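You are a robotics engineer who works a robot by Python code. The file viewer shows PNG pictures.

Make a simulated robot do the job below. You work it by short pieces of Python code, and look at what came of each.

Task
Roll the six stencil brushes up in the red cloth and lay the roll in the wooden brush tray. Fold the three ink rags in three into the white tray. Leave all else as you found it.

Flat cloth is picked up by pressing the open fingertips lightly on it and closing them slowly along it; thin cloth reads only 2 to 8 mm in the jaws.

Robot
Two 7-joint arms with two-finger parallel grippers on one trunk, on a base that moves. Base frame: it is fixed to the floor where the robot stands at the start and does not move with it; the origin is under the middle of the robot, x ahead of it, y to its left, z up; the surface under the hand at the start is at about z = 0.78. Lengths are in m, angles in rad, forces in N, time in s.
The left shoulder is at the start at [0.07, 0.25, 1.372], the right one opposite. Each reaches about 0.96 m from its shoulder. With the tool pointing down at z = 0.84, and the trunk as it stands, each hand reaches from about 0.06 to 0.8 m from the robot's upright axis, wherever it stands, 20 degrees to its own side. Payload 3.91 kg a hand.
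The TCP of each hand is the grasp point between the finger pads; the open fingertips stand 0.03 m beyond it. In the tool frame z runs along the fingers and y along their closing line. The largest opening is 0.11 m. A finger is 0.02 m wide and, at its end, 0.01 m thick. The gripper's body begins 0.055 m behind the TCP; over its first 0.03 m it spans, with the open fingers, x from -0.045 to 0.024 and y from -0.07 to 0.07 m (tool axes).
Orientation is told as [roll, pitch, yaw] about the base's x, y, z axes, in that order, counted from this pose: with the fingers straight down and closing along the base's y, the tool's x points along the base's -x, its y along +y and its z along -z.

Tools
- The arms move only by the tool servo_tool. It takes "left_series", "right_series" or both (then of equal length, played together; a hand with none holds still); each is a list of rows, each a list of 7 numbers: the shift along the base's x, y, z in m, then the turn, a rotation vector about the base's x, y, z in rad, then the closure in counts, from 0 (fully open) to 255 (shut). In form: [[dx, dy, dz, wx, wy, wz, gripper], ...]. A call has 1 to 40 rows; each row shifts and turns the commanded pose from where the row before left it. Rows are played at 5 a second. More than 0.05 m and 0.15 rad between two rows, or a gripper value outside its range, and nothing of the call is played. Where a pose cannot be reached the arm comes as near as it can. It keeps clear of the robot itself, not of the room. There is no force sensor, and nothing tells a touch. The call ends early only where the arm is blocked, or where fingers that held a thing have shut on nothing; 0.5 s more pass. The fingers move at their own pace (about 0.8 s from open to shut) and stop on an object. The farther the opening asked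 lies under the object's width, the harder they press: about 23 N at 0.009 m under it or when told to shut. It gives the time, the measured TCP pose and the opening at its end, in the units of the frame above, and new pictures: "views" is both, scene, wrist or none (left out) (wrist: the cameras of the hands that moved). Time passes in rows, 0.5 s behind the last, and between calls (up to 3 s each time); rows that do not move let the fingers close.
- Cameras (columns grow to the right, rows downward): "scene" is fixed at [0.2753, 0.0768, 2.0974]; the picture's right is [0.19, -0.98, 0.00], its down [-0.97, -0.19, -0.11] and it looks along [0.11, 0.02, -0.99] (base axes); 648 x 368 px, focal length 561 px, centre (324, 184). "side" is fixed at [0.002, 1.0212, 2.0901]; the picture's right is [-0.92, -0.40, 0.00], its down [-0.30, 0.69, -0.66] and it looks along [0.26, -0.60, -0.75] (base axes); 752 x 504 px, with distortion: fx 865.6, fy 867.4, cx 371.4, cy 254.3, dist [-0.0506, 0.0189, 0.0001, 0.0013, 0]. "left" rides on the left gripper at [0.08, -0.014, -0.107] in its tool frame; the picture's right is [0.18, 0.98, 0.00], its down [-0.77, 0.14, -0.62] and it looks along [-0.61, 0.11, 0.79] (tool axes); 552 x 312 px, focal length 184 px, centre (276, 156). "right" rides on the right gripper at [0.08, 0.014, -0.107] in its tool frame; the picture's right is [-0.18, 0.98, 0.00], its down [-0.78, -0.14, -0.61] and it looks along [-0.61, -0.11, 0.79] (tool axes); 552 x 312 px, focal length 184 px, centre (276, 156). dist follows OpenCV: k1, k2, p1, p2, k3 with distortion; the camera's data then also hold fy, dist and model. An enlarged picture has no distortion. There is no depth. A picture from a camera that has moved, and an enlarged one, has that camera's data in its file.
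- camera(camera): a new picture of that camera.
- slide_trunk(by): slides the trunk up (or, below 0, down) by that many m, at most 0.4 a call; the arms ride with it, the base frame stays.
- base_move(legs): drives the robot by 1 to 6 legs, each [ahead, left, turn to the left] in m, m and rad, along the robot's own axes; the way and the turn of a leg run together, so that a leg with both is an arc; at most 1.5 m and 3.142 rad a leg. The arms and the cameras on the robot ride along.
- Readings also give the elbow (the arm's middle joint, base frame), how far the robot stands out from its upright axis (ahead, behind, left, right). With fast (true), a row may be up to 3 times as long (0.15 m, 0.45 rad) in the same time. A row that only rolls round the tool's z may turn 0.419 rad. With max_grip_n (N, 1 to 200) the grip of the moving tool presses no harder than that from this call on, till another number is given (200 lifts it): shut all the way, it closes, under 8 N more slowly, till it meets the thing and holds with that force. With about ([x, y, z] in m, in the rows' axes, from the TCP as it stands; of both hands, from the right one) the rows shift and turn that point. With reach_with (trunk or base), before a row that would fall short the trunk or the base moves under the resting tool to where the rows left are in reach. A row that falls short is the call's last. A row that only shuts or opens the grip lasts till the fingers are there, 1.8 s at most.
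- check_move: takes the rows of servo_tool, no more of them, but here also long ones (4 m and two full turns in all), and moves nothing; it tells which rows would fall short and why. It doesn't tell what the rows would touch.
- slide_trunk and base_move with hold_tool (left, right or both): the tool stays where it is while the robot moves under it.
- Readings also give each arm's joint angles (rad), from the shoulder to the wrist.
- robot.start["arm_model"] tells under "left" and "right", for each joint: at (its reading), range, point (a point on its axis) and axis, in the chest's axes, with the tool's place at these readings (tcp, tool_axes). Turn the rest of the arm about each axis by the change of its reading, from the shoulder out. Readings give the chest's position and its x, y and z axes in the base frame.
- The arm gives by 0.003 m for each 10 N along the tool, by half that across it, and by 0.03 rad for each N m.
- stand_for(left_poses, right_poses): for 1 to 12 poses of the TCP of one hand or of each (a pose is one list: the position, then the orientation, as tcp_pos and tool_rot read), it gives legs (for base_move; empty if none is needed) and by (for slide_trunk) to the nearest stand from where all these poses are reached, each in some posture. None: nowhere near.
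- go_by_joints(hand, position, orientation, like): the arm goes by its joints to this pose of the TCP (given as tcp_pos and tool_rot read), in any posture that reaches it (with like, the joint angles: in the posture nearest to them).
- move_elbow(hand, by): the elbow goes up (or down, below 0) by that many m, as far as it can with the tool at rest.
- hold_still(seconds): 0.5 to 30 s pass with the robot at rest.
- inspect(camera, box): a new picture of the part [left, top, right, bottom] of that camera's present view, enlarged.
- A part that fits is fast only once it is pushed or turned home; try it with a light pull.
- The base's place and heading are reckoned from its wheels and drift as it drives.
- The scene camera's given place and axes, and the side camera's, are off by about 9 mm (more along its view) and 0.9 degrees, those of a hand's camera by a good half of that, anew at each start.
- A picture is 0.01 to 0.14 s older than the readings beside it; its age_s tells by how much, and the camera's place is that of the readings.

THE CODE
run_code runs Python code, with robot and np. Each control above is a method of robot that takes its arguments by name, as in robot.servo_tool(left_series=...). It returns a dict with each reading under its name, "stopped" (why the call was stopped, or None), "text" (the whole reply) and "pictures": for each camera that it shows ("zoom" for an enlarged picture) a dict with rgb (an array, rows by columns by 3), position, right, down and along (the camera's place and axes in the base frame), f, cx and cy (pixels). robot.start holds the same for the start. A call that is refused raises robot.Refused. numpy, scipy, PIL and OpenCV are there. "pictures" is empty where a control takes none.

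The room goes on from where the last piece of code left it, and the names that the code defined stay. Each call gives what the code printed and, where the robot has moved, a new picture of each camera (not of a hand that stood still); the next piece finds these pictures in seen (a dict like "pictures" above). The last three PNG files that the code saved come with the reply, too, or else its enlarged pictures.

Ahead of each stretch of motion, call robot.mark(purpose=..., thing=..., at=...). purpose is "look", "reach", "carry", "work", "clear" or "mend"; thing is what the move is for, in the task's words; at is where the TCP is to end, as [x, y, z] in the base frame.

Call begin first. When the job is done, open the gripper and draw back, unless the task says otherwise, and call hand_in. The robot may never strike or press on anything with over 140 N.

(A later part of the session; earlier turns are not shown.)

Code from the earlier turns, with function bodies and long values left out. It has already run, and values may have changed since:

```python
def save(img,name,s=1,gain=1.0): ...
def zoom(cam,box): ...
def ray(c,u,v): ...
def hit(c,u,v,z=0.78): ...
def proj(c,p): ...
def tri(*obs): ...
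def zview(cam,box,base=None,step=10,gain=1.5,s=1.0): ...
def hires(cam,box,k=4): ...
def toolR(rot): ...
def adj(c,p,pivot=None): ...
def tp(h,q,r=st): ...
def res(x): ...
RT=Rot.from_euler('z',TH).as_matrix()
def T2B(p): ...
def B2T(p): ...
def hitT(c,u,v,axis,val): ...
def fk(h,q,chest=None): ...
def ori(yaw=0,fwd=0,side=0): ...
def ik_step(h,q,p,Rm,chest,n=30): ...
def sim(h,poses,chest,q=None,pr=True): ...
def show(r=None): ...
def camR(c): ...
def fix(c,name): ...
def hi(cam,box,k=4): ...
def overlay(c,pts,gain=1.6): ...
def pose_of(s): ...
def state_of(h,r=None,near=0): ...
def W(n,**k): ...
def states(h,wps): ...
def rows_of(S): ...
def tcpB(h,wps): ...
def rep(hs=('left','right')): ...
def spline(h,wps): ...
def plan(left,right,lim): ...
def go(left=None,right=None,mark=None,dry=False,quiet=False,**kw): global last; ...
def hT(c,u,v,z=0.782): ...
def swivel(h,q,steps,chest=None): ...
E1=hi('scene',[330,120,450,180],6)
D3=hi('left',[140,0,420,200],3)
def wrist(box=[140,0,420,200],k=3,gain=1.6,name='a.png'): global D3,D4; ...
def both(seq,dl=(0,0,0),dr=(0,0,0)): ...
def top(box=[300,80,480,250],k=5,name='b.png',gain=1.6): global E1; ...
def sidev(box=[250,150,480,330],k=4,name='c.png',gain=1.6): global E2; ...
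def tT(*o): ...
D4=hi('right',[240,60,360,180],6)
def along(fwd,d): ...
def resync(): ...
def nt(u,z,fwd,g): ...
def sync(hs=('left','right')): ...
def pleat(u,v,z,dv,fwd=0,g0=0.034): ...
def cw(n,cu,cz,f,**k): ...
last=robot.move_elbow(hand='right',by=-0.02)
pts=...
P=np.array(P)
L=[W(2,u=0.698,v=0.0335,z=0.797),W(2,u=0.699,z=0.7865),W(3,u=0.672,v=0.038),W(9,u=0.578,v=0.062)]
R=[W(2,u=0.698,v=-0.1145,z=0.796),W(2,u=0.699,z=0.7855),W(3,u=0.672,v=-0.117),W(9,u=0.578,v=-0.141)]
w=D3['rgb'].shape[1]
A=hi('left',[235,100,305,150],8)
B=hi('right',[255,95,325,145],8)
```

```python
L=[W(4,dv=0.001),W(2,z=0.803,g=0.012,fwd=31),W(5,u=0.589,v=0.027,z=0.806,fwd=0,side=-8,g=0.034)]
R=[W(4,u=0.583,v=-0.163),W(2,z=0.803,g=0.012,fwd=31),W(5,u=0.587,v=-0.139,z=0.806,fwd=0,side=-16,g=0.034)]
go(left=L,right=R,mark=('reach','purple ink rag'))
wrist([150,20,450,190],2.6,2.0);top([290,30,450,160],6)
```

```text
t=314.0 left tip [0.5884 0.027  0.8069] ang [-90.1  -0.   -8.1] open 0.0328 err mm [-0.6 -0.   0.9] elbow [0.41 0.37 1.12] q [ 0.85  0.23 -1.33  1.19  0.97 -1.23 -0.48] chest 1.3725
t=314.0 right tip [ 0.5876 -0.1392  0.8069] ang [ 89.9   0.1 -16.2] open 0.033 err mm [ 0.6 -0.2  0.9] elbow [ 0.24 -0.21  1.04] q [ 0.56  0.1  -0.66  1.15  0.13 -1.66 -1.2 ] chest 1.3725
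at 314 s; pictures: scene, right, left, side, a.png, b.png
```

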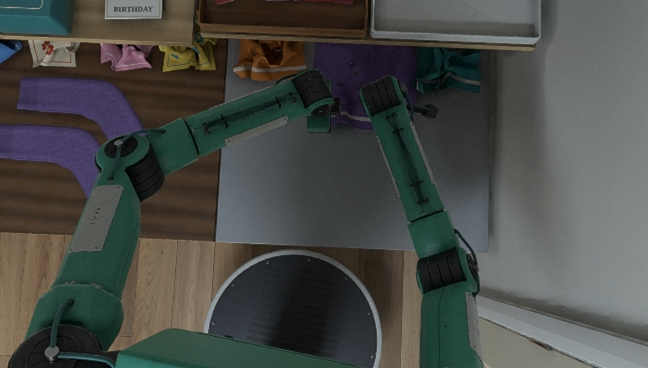

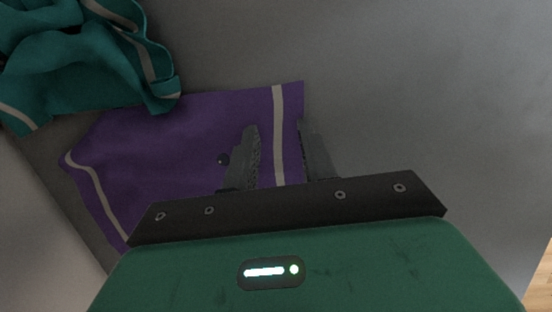

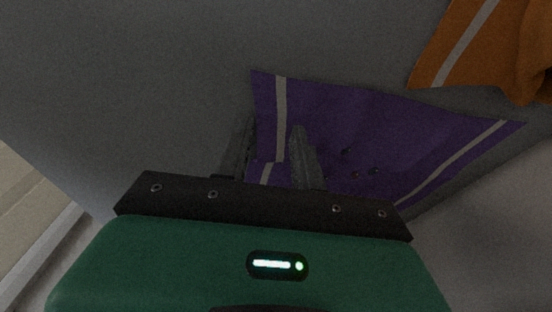

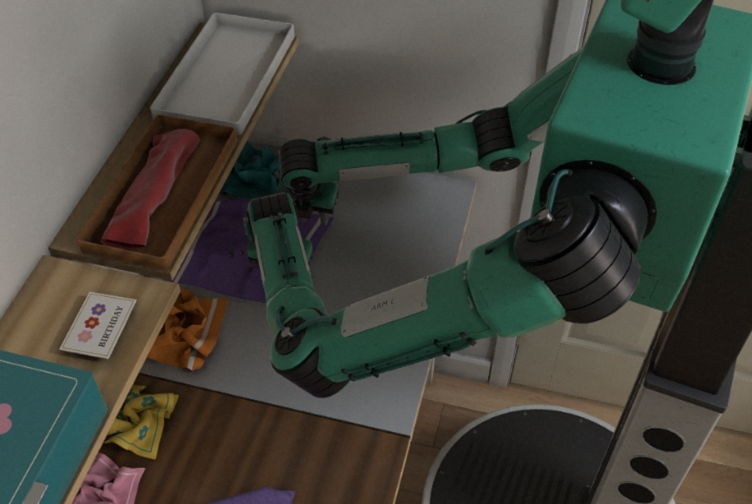

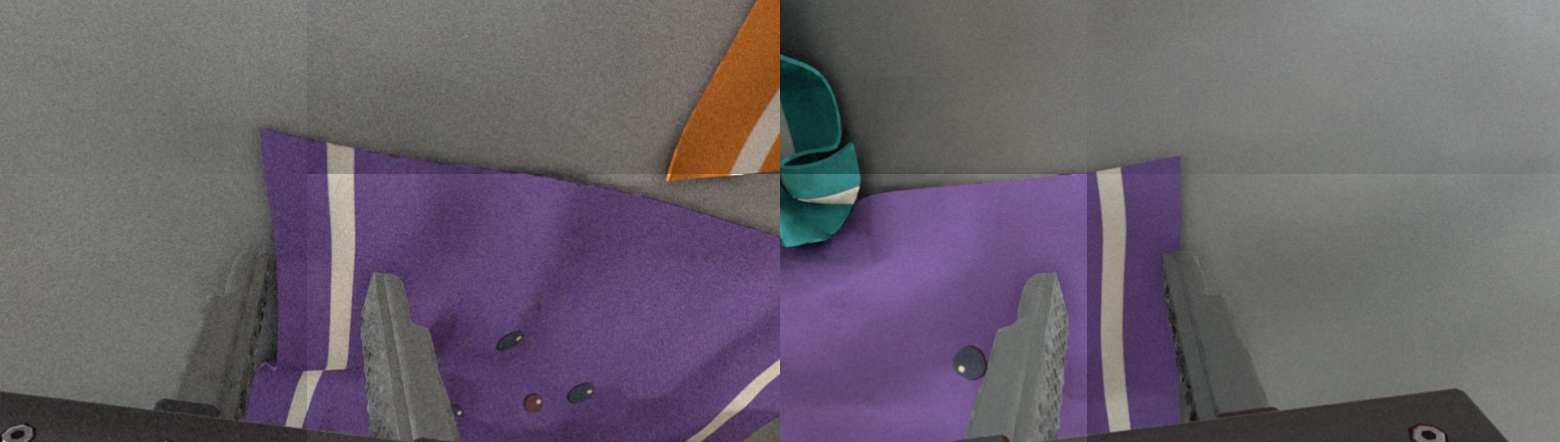

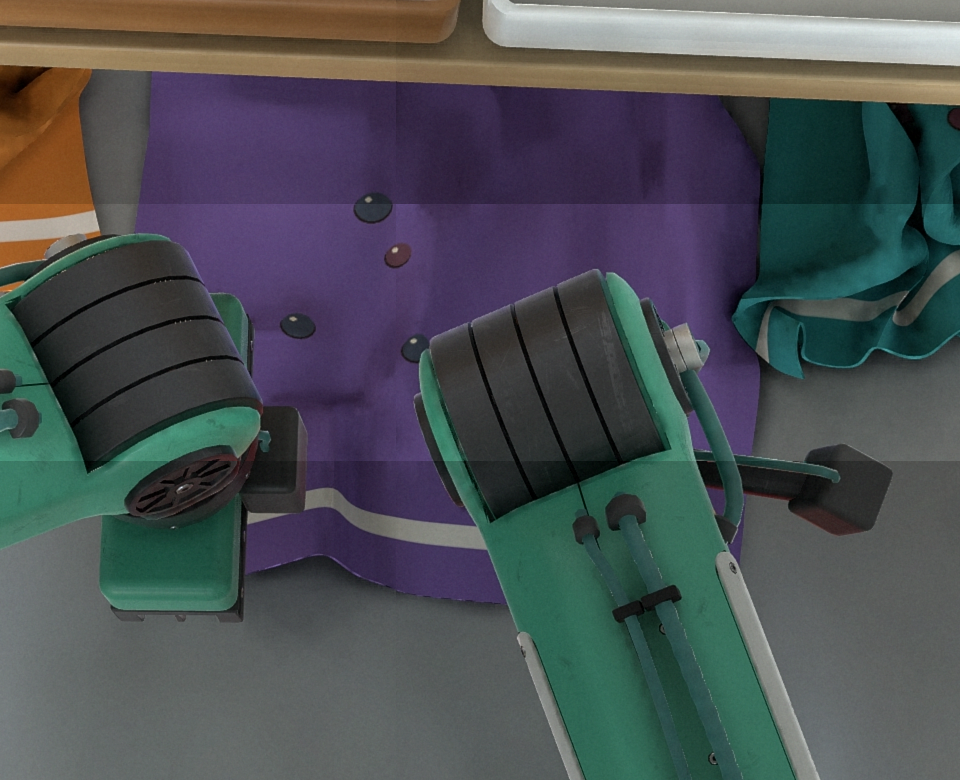

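```python
w=D3['rgb'].shape[1]
for p in [(261,128),(266,190),(272,250),(276,330)]: print('L',p,hT(D3,*p,0.782),hT(D3,*p,0.790))
print('crest',tT((D3,272,366),(E1,320,556)))
for p in [(1181,157),(1181,210),(1180,250)]: print('R',p,hT(D4,p[0]-w,p[1],0.782))
for p in [(247,572),(320,556),(400,592),(500,603)]: print(hT(E1,*p,0.782))
print('cam outer',hT(E1,893,470,0.96), B2T(last['right_tcp_pos']))
print('far L',hT(seen['left'],523,123,0.782) if False else None)
A=hi('left',[430,90,552,170],6);save(A['rgb'],'a.png',1,2.5)
```

```text
L (261, 128) [0.5642 0.0648 0.782 ] [0.5649 0.0681 0.79  ]
L (266, 190) [0.5673 0.0448 0.782 ] [0.5679 0.0492 0.79  ]
L (272, 250) [0.5714 0.0213 0.782 ] [0.5718 0.0269 0.79  ]
L (276, 330) [ 0.5768 -0.0196  0.782 ] [ 0.5769 -0.0118  0.79  ]
crest (array([ 0.5778, -0.0093,  0.8124]), [0.0005, 0.0005])
R (1181, 157) [ 0.5602 -0.1749  0.782 ]
R (1181, 210) [ 0.5622 -0.1576  0.782 ]
R (1180, 250) [ 0.5641 -0.1437  0.782 ]
[0.578  0.0186 0.782 ]
[ 0.5855 -0.0102  0.782 ]
[ 0.5721 -0.0424  0.782 ]
[ 0.5691 -0.0822  0.782 ]
cam outer [ 0.5811 -0.2021  0.96  ] [ 0.5876 -0.1309  0.8357]
far L None
at 314 s; pictures: a.png
```

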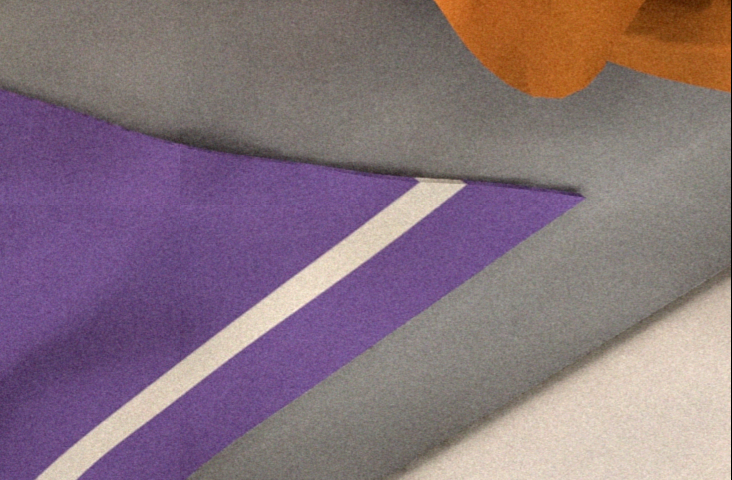

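```python
from scipy.linalg import solve_banded
from scipy.interpolate import PchipInterpolator
import time
from PIL import Image,ImageDraw
def rodsim(path,Lfree=0.228,Lg=0.018,mu_g=0.4,mu_c=0.8,th=0.002,N=46,dt=0.0008,snaps=None):
    # path rows: t,u,z,fwd ; ground z=0
    path=np.array(path,float);f=PchipInterpolator(path[:,0],path[:,1:])
    ds=Lfree/N;g=9.81;B=g*Lg**3
    u0,z0,_=f(0);X=np.stack([np.full(N+2,u0),z0+ds-np.arange(N+2)*ds],1);V=np.zeros_like(X)
    wi=np.ones(N+2);wi[:2]=0
    I,J=np.meshgrid(np.arange(N+2),np.arange(N+1),indexing='ij');mask=(I>J+3)|(I<J-2)
    out=[];T=path[-1,0]+0.4;snaps=list(snaps if snaps is not None else path[:,0])+[T-dt*2]
    t=-0.5
    while t<T:
        u,z,a=f(min(max(t,0),path[-1,0]));a=np.radians(a)*min(1,(t+0.5)/0.2)
        e=np.diff(X,axis=0);l=np.linalg.norm(e,axis=1);tt=e/l[:,None];nn=np.stack([-tt[:,1],tt[:,0]],1)
        ang=np.arctan2(tt[:-1,0]*tt[1:,1]-tt[:-1,1]*tt[1:,0],(tt[:-1]*tt[1:]).sum(1))
        M=B*ang/ds/ds
        Q=np.zeros(N+1);Q[1:]+=M;Q[:-1]-=M
        F=np.zeros_like(X);F[1:]-=Q[:,None]*nn/ds;F[:-1]+=Q[:,None]*nn/ds
        F[:,1]-=g
        V=(V+dt*F)*(1-6*dt);P=X+dt*V
        P[1]=(u,z);P[0]=(u-ds*np.sin(a),z+ds*np.cos(a))
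        for it in range(2):
            e=np.diff(P,axis=0)[1:];l=np.linalg.norm(e,axis=1);d=e/l[:,None];w=wi[1:]
            ab=np.zeros((3,N));ab[1]=w[:-1]+w[1:]+1e-4;o=-(d[:-1]*d[1:]).sum(1)*w[1:-1];ab[0,1:]=o;ab[2,:-1]=o
            lam=solve_banded((1,1),ab,l-ds,check_finite=False)
            P[1:-1]+=(w[:-1]*lam)[:,None]*d;P[2:]-=(w[1:]*lam)[:,None]*d
        if P[:,1].min()<0.03:
            e=np.diff(P,axis=0);r=P[:,None]-P[None,:-1];s=np.clip((r*e).sum(2)/(e*e).sum(1),0,1);q=r-s[...,None]*e;D=np.hypot(q[...,0],q[...,1]);D[~mask]=1
            j=D.argmin(1);i=np.nonzero(D[np.arange(N+2),j]<th)[0]
            if len(i):
                j=j[i];n=q[i,j]/D[i,j][:,None];pen=th-D[i,j];ss=s[i,j][:,None];dP=P-X
                rel=dP[i]-(1-ss)*dP[j]-ss*dP[j+1];rt=rel-(rel*n).sum(1)[:,None]*n;m=np.linalg.norm(rt,axis=1)+1e-12
                c=(pen[:,None]*n-rt*np.minimum(1,mu_c*pen/m)[:,None])*0.3
                np.add.at(P,i,c);np.add.at(P,j,-c*(1-ss));np.add.at(P,j+1,-c*ss)
        pen=np.maximum(th/2-P[:,1],0);P[:,1]+=pen;dx=P[:,0]-X[:,0];P[:,0]-=np.clip(dx,-mu_g*pen,mu_g*pen)
        V=(P-X)/dt;X=P;t+=dt
        if snaps and t>=snaps[0]: out.append(X.copy());snaps.pop(0)
    return out
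def drawrod(outs,name='a.png',S=1900):
    Wd=int(0.2*S);im=Image.new('RGB',(Wd*len(outs),int(0.27*S)),'white');d=ImageDraw.Draw(im)
    for k,out in enumerate(outs):
        for x in np.arange(0.66,0.85,0.02): d.line([(k*Wd+(x-0.655)*S,0),(k*Wd+(x-0.655)*S,im.size[1])],fill=(225,225,225))
        for i,X in enumerate(out):
            c=(int(255*i/len(out)),0,int(255*(1-i/len(out)))) if i<len(out)-1 else (0,140,0)
            d.line([(k*Wd+(p[0]-0.655)*S,im.size[1]-10-p[1]*S) for p in X[1:]],fill=c,width=1 if i<len(out)-1 else 3)
    im.save(name)
def folds(X,Lfree=0.228):
    x=X[::-1,0][:-1];ds=Lfree/(len(x)-1);dx=np.diff(x);ex=[i+1 for i in range(len(dx)-1) if dx[i]*dx[i+1]<0]
    return 'edge %.3f '%x[0]+' '.join('s%.3f@%.3f'%(i*ds,x[i]) for i in ex)+' tip %.3f h %.3f'%(x[-1],X[4:,1].max())
path=[(0,0.815,0.238,55),(0.6,0.795,0.222,52),(2.2,0.705,0.140,42),(2.8,0.722,0.118,39),(4.2,0.795,0.058,32),(4.8,0.782,0.040,30),(6,0.742,0.022,25)]
t0=time.time();outs=[rodsim(path,Lg=lg) for lg in (0.012,0.016,0.02,0.025)];print(time.time()-t0)
for o in outs: print(folds(o[-1]))
drawrod(outs)
```

```text
12.838273763656616
edge 0.811 s0.099@0.715 s0.173@0.785 tip 0.742 h 0.013
edge 0.812 s0.099@0.716 s0.178@0.785 tip 0.742 h 0.018
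edge 0.812 s0.104@0.714 s0.183@0.781 tip 0.742 h 0.020
edge 0.813 s0.109@0.711 s0.188@0.776 tip 0.742 h 0.022
at 314 s; pictures: a.png
```

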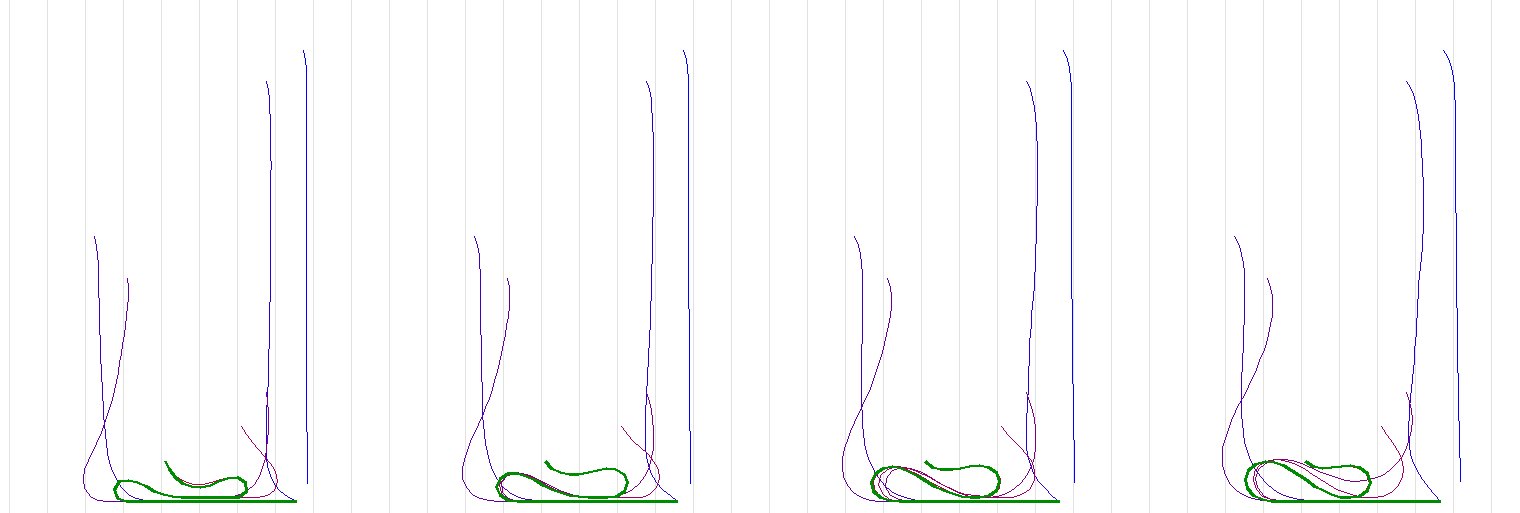

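```python
sync()
L=[W(2,u=0.5920,v=0.033,z=0.791,yaw=-84),W(2,z=0.7812),W(6,du=0.012,dv=0.0013,g=0.009,dz=0.0003),W(1,g=0)]
R=[W(2,u=0.5868,v=-0.1415,z=0.790,yaw=85),W(2,z=0.7812),W(6,du=0.012,dv=-0.001,g=0.009,dz=0.0003),W(1,g=0)]
go(left=L,right=R,mark=('reach','purple ink rag'),max_grip_n=25)
wrist([150,20,450,190],2.6,2.0)
```

```text
t=322.4 left tip [0.6045 0.0334 0.7836] ang [-84.1  -0.1  -8.2] open 0.0025 err mm [ 0.5 -0.9  2.1] elbow [0.41 0.36 1.11] q [ 0.84  0.2  -1.31  1.07  0.97 -1.18 -0.46] chest 1.3725
t=322.4 right tip [ 0.5989 -0.1418  0.7839] ang [ 85.1   0.2 -16. ] open 0.0015 err mm [0.1 0.7 2.4] elbow [ 0.25 -0.19  1.05] q [ 0.58  0.06 -0.64  1.03  0.12 -1.57 -1.14] chest 1.3725
at 322 s; pictures: scene, right, left, side, a.png
```

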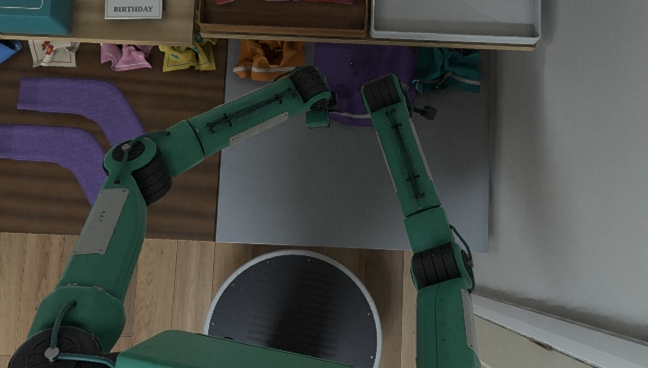

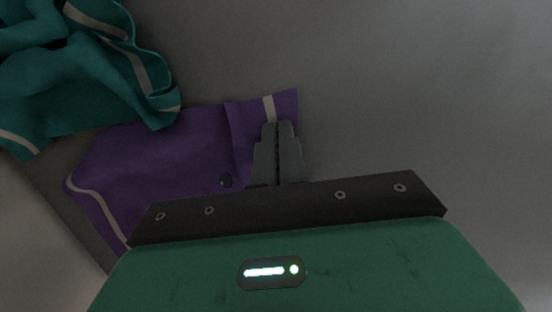

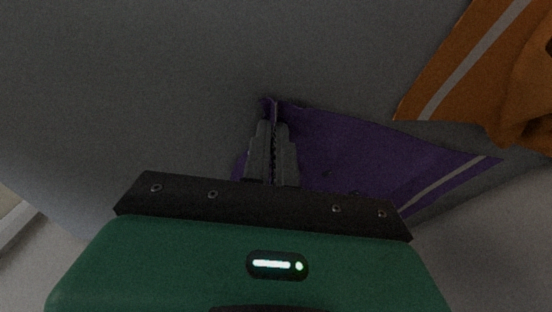

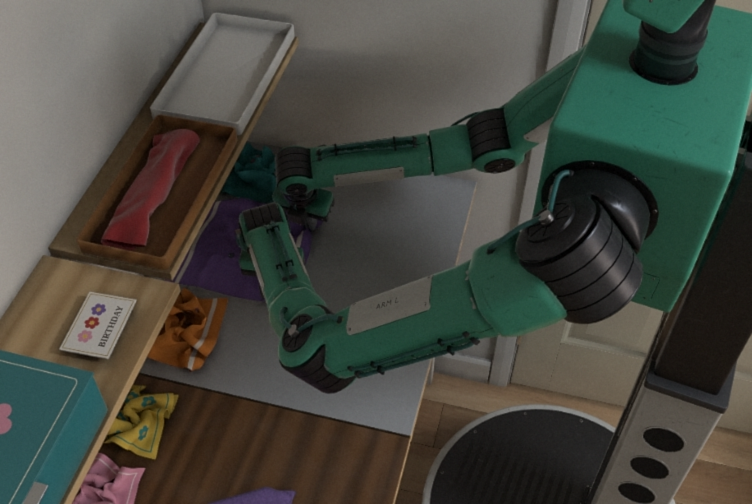

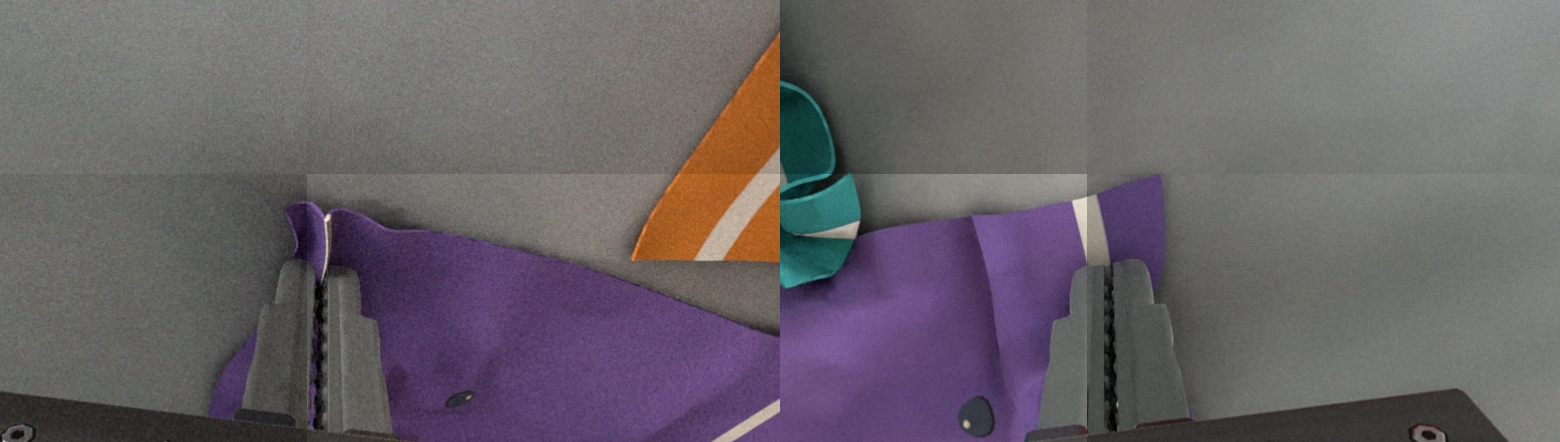

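```python
w=D3['rgb'].shape[1]
for p in [(1161,175),(1163,260),(1086,197),(1097,262),(972,215),(998,330)]: print('R',p,hT(D4,p[0]-w,p[1],0.783))
A=hi('right',[215,75,335,195],7);B=hi('left',[225,75,335,195],7);save(np.hstack([B['rgb'],A['rgb']]),'a.png',1,2.6)
sidev([270,175,350,255],10,gain=2.4);top([320,90,440,145],8,gain=2.2)
```

```text
R (1161, 175) [ 0.5774 -0.1721  0.783 ]
R (1163, 260) [ 0.5821 -0.1471  0.783 ]
R (1086, 197) [ 0.6009 -0.1715  0.783 ]
R (1097, 262) [ 0.6028 -0.1514  0.783 ]
R (972, 215) [ 0.6377 -0.1751  0.783 ]
R (998, 330) [ 0.6425 -0.1366  0.783 ]
at 322 s; pictures: a.png, c.png, b.png
```

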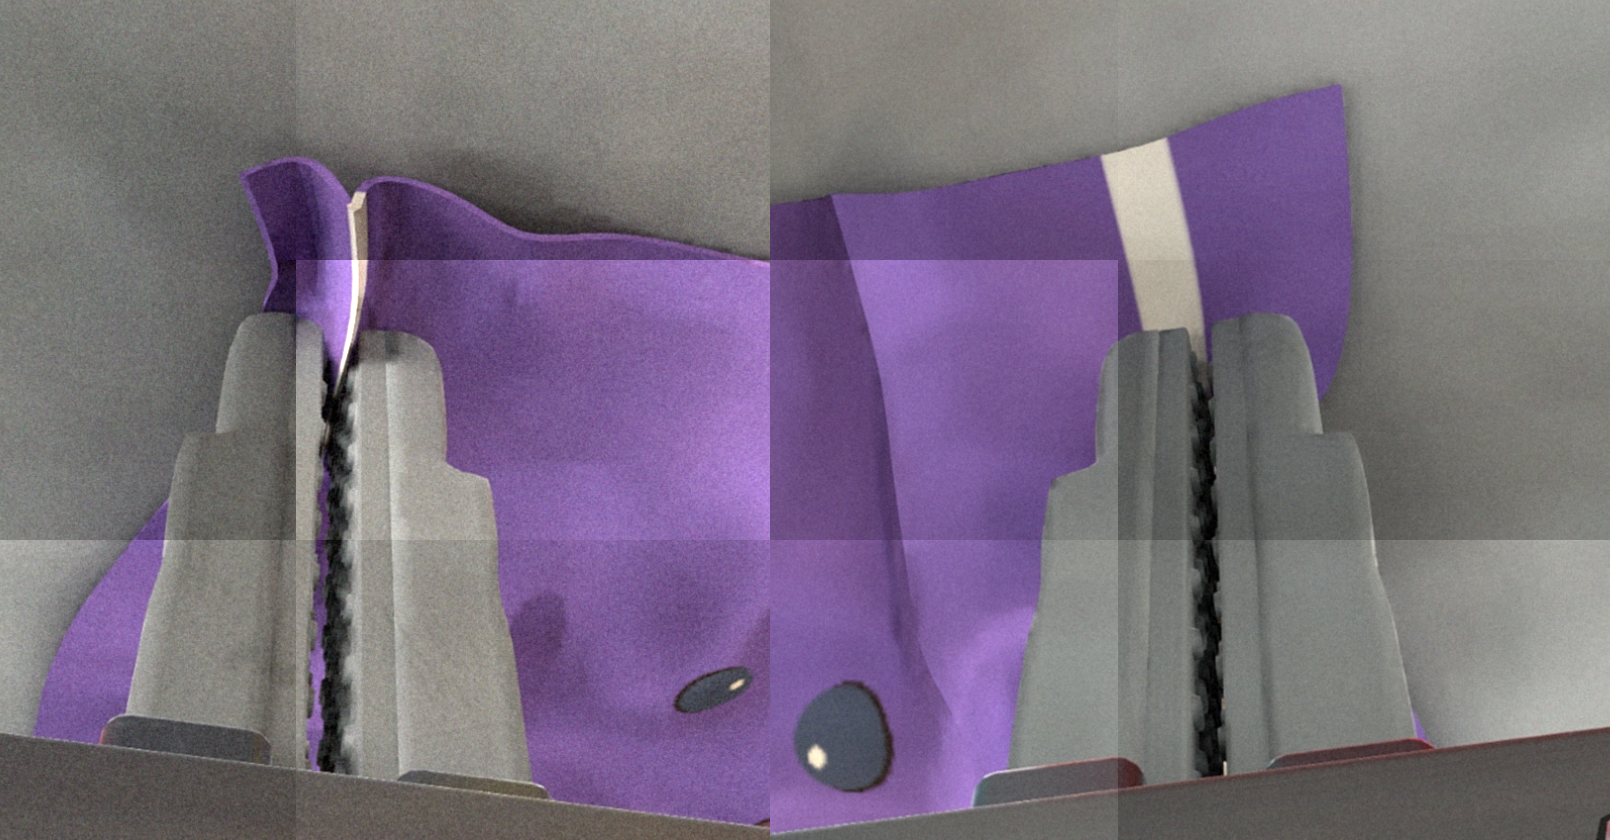

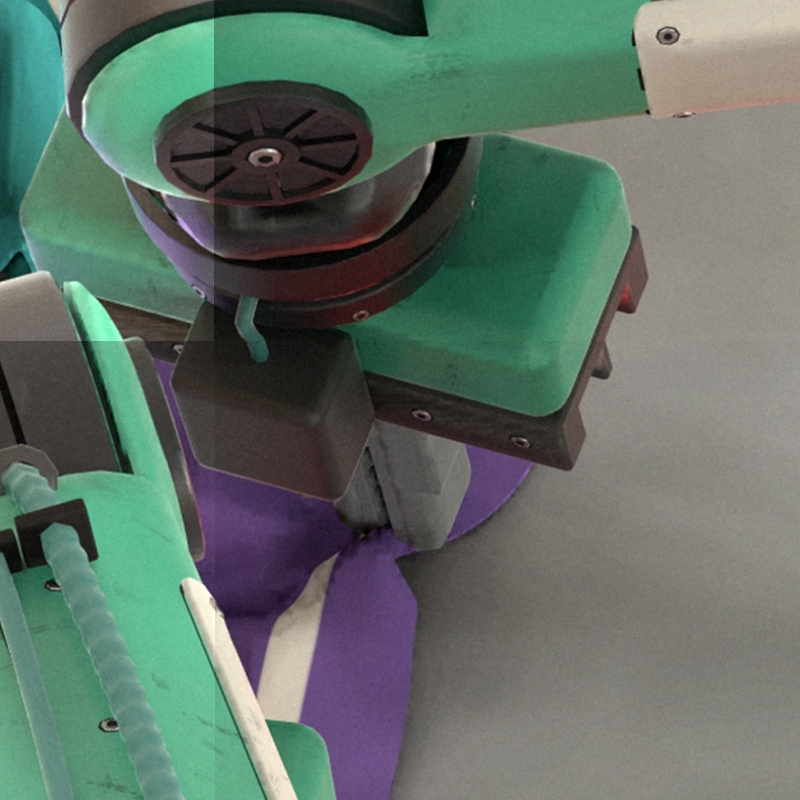

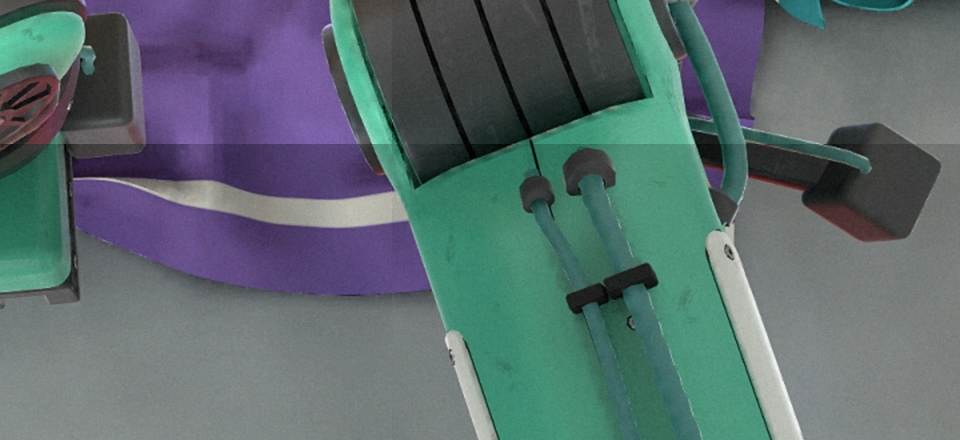

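```python
R=[W(4,u=0.586,g=0.032,z=0.7825),W(2,z=0.795,v=-0.130,side=-6,yaw=87,g=0.036)]
go(right=R,mark=('mend','purple ink rag'))
D4=hi('right',[180,50,380,190],4.5);save(D4['rgb'],'a.png',1,2.2);top([320,90,440,145],8,gain=2.2)
```

```text
t=324.0 right tip [ 0.5858 -0.1298  0.7946] ang [86.8  0.1 -5.9] open 0.0355 err mm [-0.2  0.2 -0.4] elbow [ 0.23 -0.21  1.04] q [ 0.53  0.1  -0.57  1.15  0.25 -1.59 -1.22] chest 1.3723
at 324 s; pictures: scene, right, side, a.png, b.png
```

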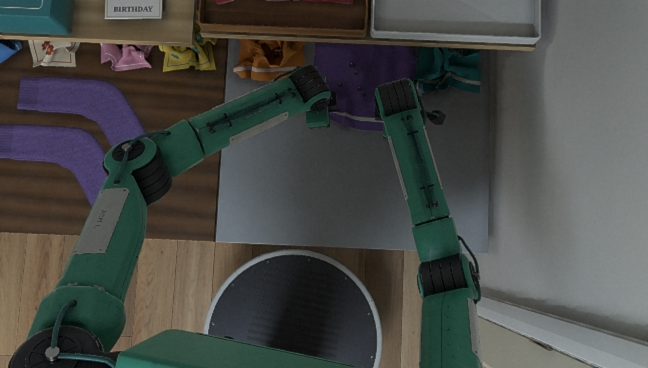

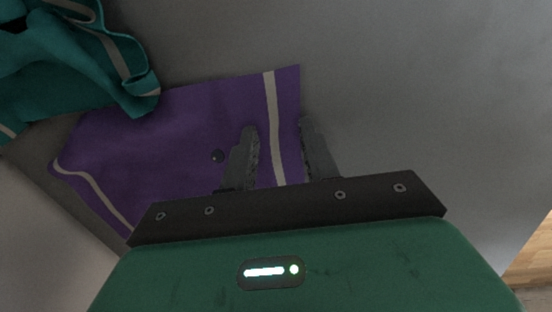

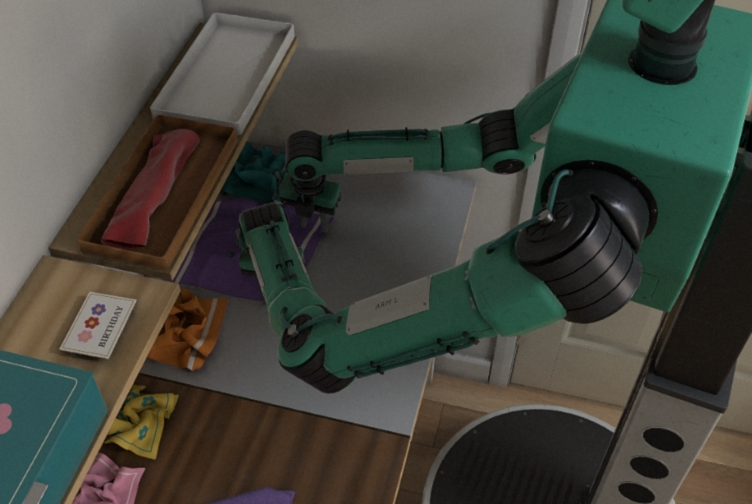

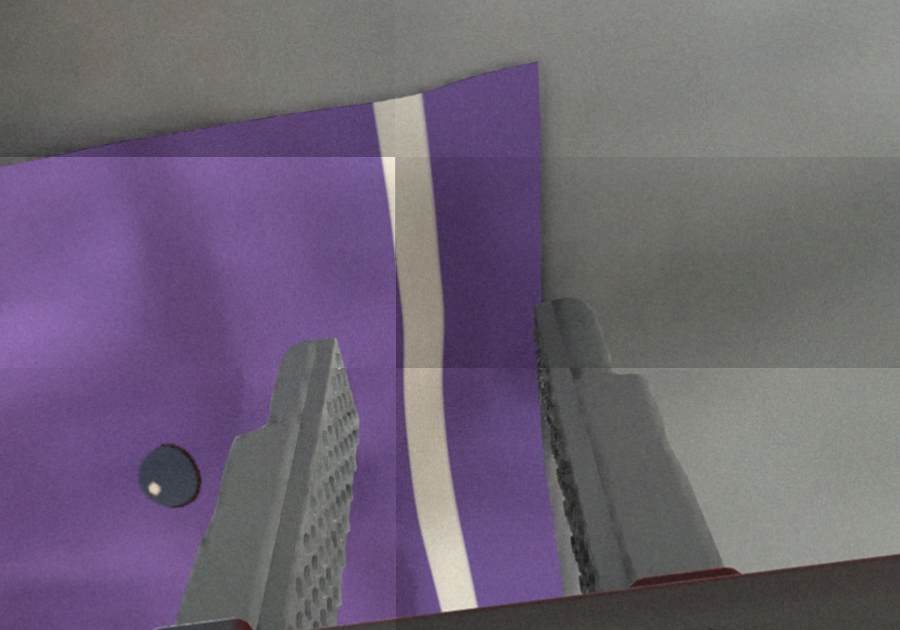

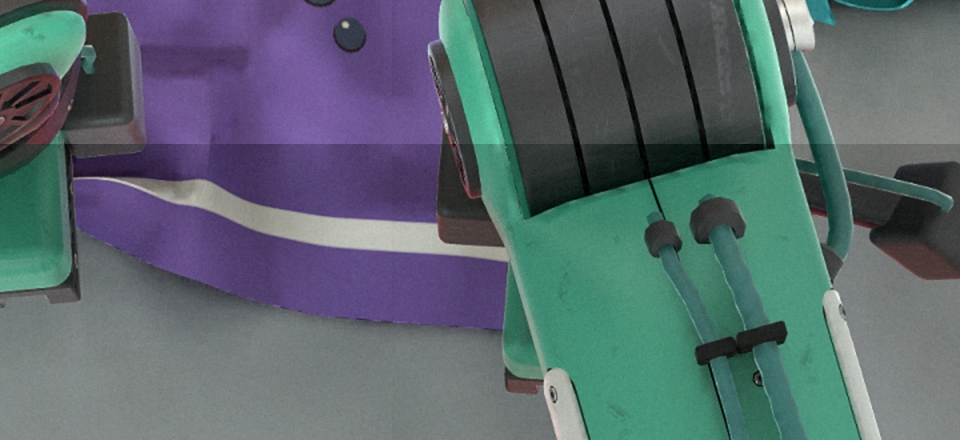

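```python
c=hT(D4,538,62,0.782);e=hT(D4,541,298,0.782);print(c,e,hT(D4,555,520,0.782))
sync(['right'])
R=[W(2,u=e[0]+0.0065+0.0177,v=c[1]+0.044,z=0.787,side=-3,yaw=86),W(2,z=0.7795),W(6,du=0.009,dv=-0.0006,g=0.009,dz=0.0003),W(1,g=0)]
go(right=R,mark=('mend','purple ink rag'))
D4=hi('right',[180,50,380,190],4.5);save(D4['rgb'],'a.png',1,2.2);top([320,90,440,145],8,gain=2.2)
```

```text
[ 0.5598 -0.1751  0.782 ] [ 0.566 -0.134  0.782] [ 0.5714 -0.0811  0.782 ]
t=332.5 right tip [ 0.6    -0.1308  0.7818] ang [86.   0.2 -3.1] open 0.0025 err mm [0.8 0.8 2. ] elbow [ 0.24 -0.2   1.04] q [ 0.56  0.09 -0.54  1.06  0.29 -1.52 -1.25] chest 1.3724
at 333 s; pictures: scene, right, side, a.png, b.png
```

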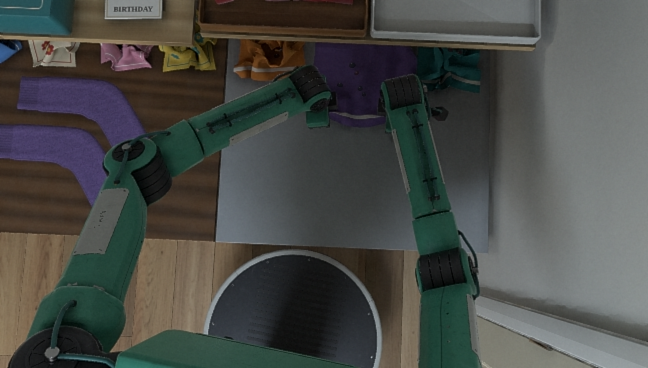

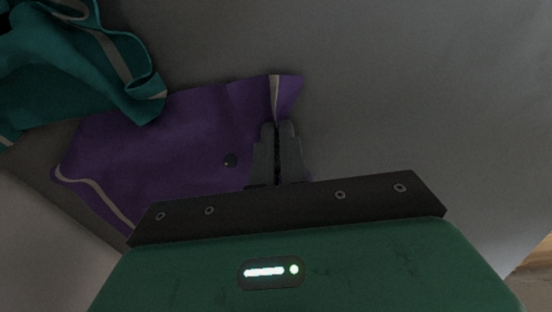

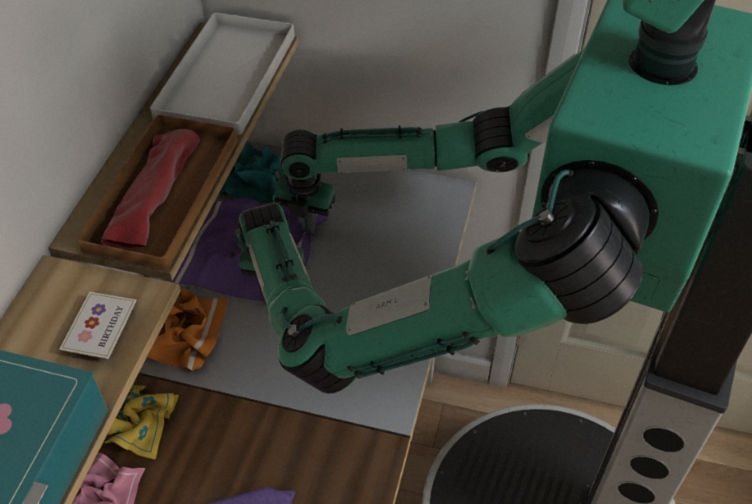

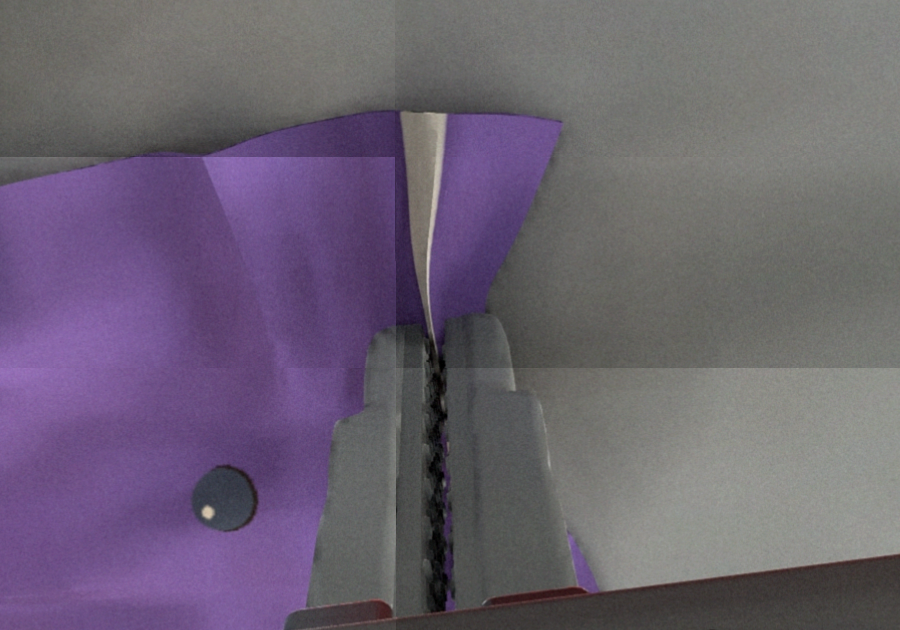

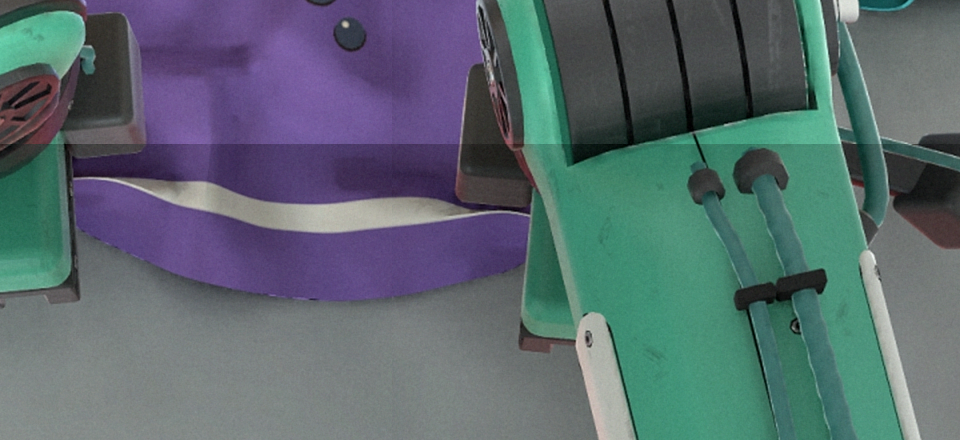

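```python
L=[W(2,z=0.805,u=0.595,v=0.036),W(5,u=0.545,v=0.035,z=0.93,fwd=10,yaw=-90),W(6,u=0.555,v=-0.010,z=1.12,fwd=30),W(7,u=0.625,v=-0.065,z=1.335,fwd=56),W(3,u=0.660,v=-0.075,z=1.365,fwd=60)]
R=[W(2,z=0.805,u=0.592,v=-0.130),W(5,u=0.549,v=-0.137,z=0.93,fwd=10,yaw=90,side=-5),W(6,u=0.560,v=-0.184,z=1.12,fwd=30,side=-8),W(7,u=0.630,v=-0.239,z=1.335,fwd=56,side=-11),W(3,u=0.665,v=-0.249,z=1.365,fwd=60,side=-11)]
go(left=L,right=R,dry=True)
SS=plan(L,R,(0.047,0.142))
for h in SS:
    q=np.array(last[h+'_joint angles'])
    for s in SS[h][1::3]:
        p,Rm=pose_of(s);q,e=ik_step(h,q,T2B(p),RT@Rm,last);P=fk(h,q)[2]
        print(h,np.round(s[:3],3),'elbow',np.round(B2T(P[3]),3),'wrist',np.round(B2T(P[5]),3),np.round(q,2),round(e,4))
```

```text
CHECK: 23 rows every row is in reach {'left': (array([ 1.55,  0.11, -1.28,  1.66,  0.51, -1.69, -0.18]), np.float64(0.0), np.float64(0.31)), 'right': (array([ 0.93,  0.33, -0.31,  1.92,  0.23, -1.71, -1.26]), np.float64(0.0), np.float64(-0.32))}
left [0.601 0.035 0.789] elbow [0.407 0.364 1.112] wrist [0.601 0.066 1.007] [ 0.84  0.21 -1.31  1.09  0.97 -1.2  -0.45] 0.0
left [0.573 0.036 0.847] elbow [0.413 0.399 1.123] wrist [0.564 0.066 1.064] [ 0.86  0.3  -1.32  1.36  0.92 -1.3  -0.32] 0.0
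left [0.545 0.035 0.93 ] elbow [0.424 0.427 1.146] wrist [0.507 0.066 1.145] [ 0.92  0.38 -1.34  1.68  0.82 -1.43 -0.18] 0.0
left [0.548 0.018 1.022] elbow [0.448 0.415 1.179] wrist [0.476 0.049 1.228] [ 1.03  0.35 -1.32  1.83  0.76 -1.57 -0.08] 0.0002
left [ 0.555 -0.01   1.12 ] elbow [0.473 0.38  1.223] wrist [0.446 0.021 1.309] [ 1.16  0.28 -1.31  1.9   0.7  -1.71 -0.02] 0.0001
left [ 0.577 -0.036  1.225] elbow [0.493 0.345 1.283] wrist [ 0.431 -0.005  1.386] [ 1.33  0.2  -1.29  1.89  0.64 -1.8  -0.03] 0.0002
left [ 0.613 -0.06   1.317] elbow [0.501 0.321 1.341] wrist [ 0.438 -0.029  1.446] [ 1.48  0.14 -1.28  1.8   0.56 -1.79 -0.1 ] 0.0001
left [ 0.653 -0.073  1.36 ] elbow [0.502 0.311 1.368] wrist [ 0.466 -0.043  1.471] [ 1.54  0.12 -1.28  1.68  0.52 -1.71 -0.17] 0.0
right [ 0.597 -0.131  0.788] elbow [ 0.238 -0.204  1.043] wrist [ 0.597 -0.119  1.008] [ 0.56  0.09 -0.54  1.07  0.29 -1.54 -1.25] 0.0
right [ 0.573 -0.131  0.847] elbow [ 0.212 -0.225  1.031] wrist [ 0.564 -0.118  1.067] [ 0.49  0.15 -0.53  1.35  0.3  -1.7  -1.22] 0.0
right [ 0.549 -0.137  0.93 ] elbow [ 0.187 -0.252  1.026] wrist [ 0.511 -0.118  1.146] [ 0.44  0.23 -0.53  1.69  0.28 -1.82 -1.19] 0.0
right [ 0.552 -0.156  1.022] elbow [ 0.196 -0.274  1.038] wrist [ 0.48  -0.132  1.229] [ 0.48  0.28 -0.49  1.9   0.27 -1.9  -1.18] 0.0002
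right [ 0.56  -0.184  1.12 ] elbow [ 0.216 -0.296  1.06 ] wrist [ 0.451 -0.153  1.309] [ 0.57  0.32 -0.42  2.04  0.27 -1.94 -1.19] 0.0001
right [ 0.583 -0.21   1.225] elbow [ 0.253 -0.311  1.094] wrist [ 0.436 -0.173  1.385] [ 0.7   0.34 -0.36  2.1   0.27 -1.93 -1.21] 0.0001
right [ 0.619 -0.234  1.317] elbow [ 0.288 -0.32   1.134] wrist [ 0.444 -0.192  1.445] [ 0.84  0.35 -0.32  2.05  0.25 -1.84 -1.24] 0.0001
right [ 0.658 -0.247  1.36 ] elbow [ 0.308 -0.319  1.158] wrist [ 0.472 -0.205  1.47 ] [ 0.92  0.34 -0.31  1.94  0.24 -1.73 -1.26] 0.0
at 333 s; pictures: scene, side
```

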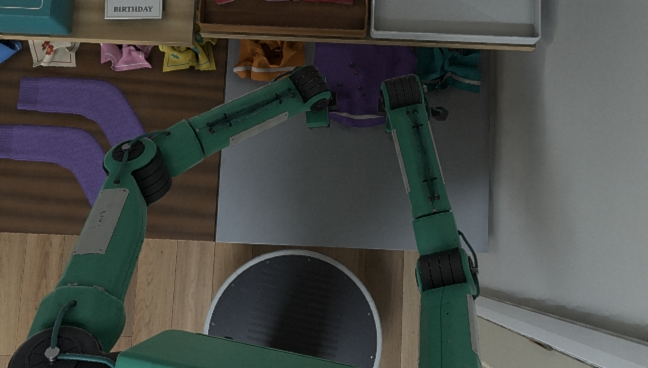

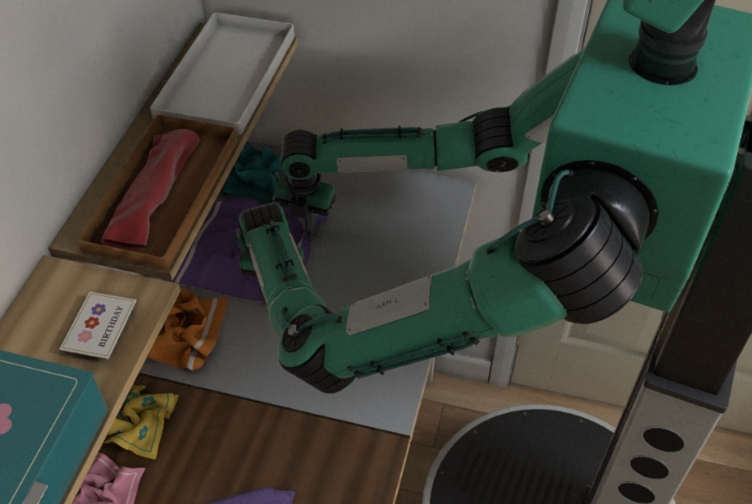

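```python
robot.mark(purpose='carry',thing='purple ink rag',at=[round(float(x),4) for x in last['right_tcp_pos']])
last=robot.move_elbow(hand='right',by=-0.015);rep(['right'])
go(left=L,right=R,dry=True)
go(left=L,right=R,mark=('carry','purple ink rag'))
wrist([100,0,452,200],2.25,1.8);sidev([120,0,340,200],4.5)
```

```text
t=333.3 right tip [ 0.6005 -0.1306  0.782 ] ang [86.   0.2 -3.1] open 0.0025 err mm [1.3 1.1 2.2] elbow [ 0.23 -0.16  1.03] q [ 0.51 -0.02 -0.32  1.06  0.08 -1.55 -1.38] chest 1.372
CHECK: 23 rows every row is in reach {'left': (array([ 1.55,  0.11, -1.28,  1.66,  0.51, -1.7 , -0.18]), np.float64(0.0), np.float64(0.31)), 'right': (array([ 0.89,  0.15, -0.15,  1.92,  0.08, -1.74, -1.47]), np.float64(0.0), np.float64(-0.251))}
t=339.2 left tip [ 0.6611 -0.0748  1.3648] ang [-90.   59.9  -7.8] open 0.0025 err mm [ 1.1  0.2 -0.2] elbow [0.5  0.31 1.37] q [ 1.55  0.11 -1.28  1.67  0.51 -1.71 -0.18] chest 1.3723
t=339.2 right tip [ 0.6663 -0.2488  1.3647] ang [ 90.1  60.2 -11. ] open 0.0025 err mm [ 1.3  0.2 -0.3] elbow [ 0.33 -0.25  1.14] q [ 0.89  0.14 -0.15  1.94  0.07 -1.75 -1.48] chest 1.3723
at 342 s; pictures: scene, right, left, side, a.png, c.png
```

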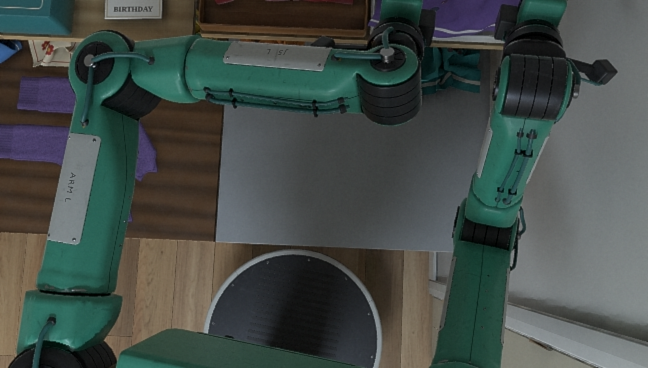

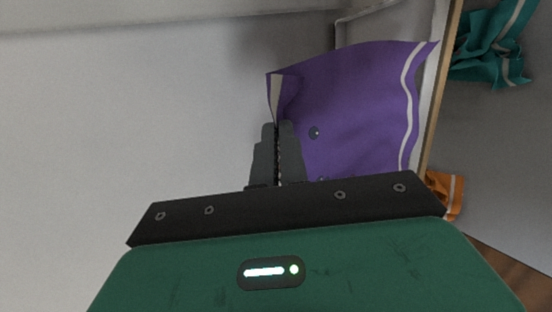

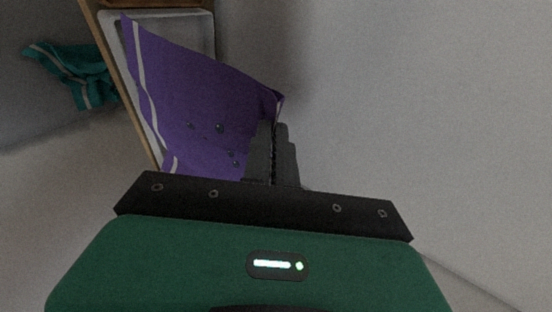

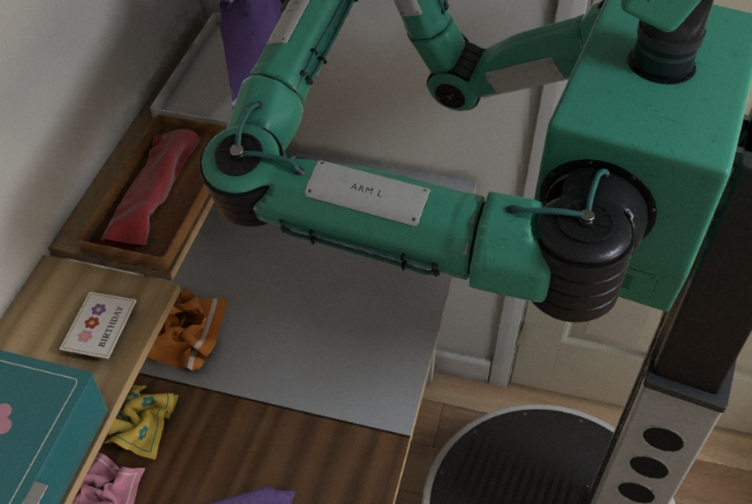

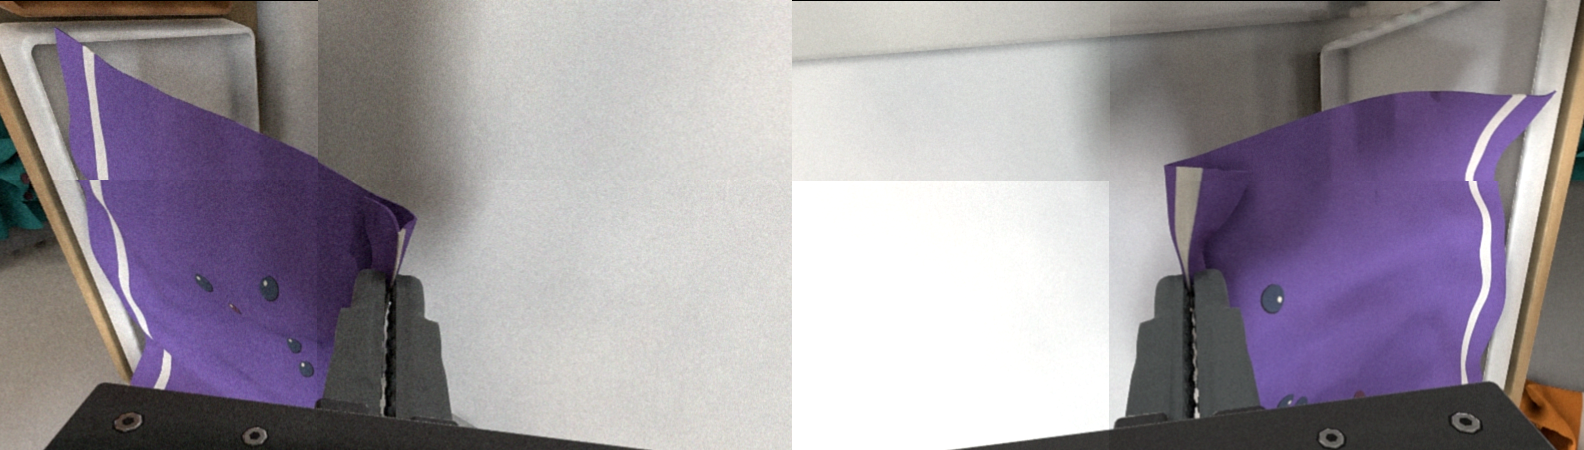

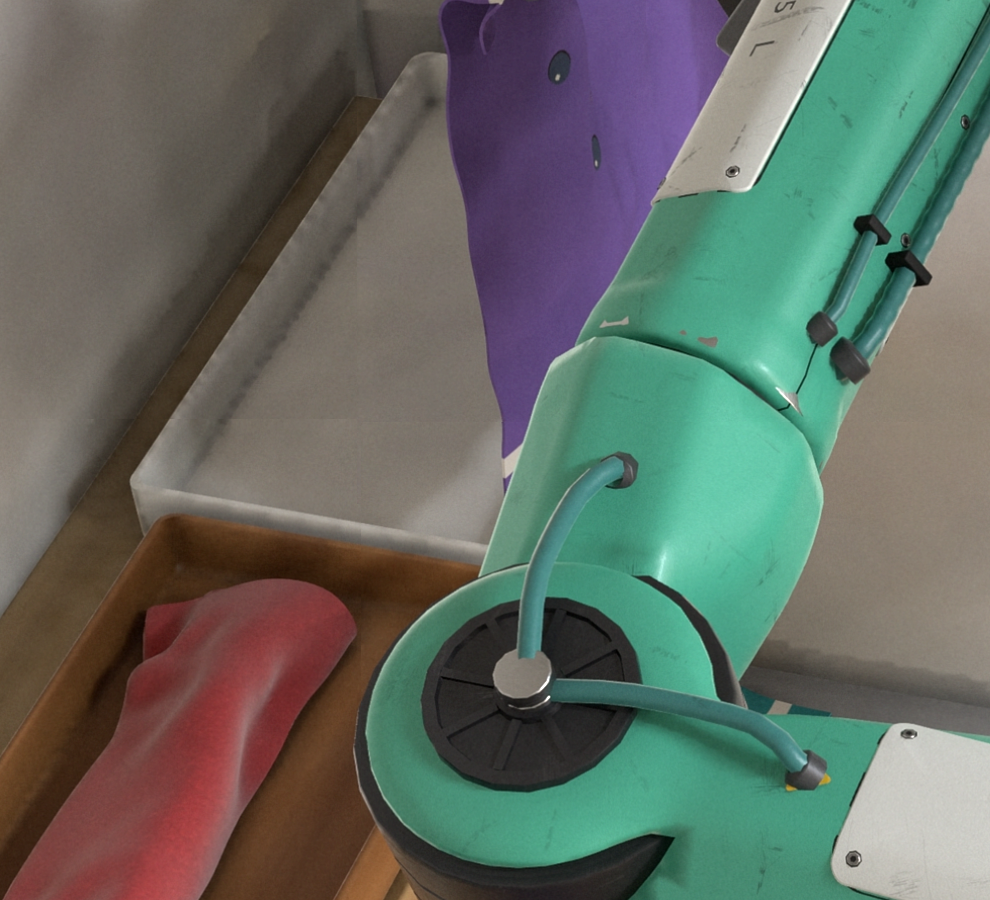

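```python
wrist([100,0,452,200],2.25,1.6);top([350,0,640,100],3.3,gain=2);sidev([130,0,290,150],6)
```

```text
at 348 s; pictures: a.png, b.png, c.png
```

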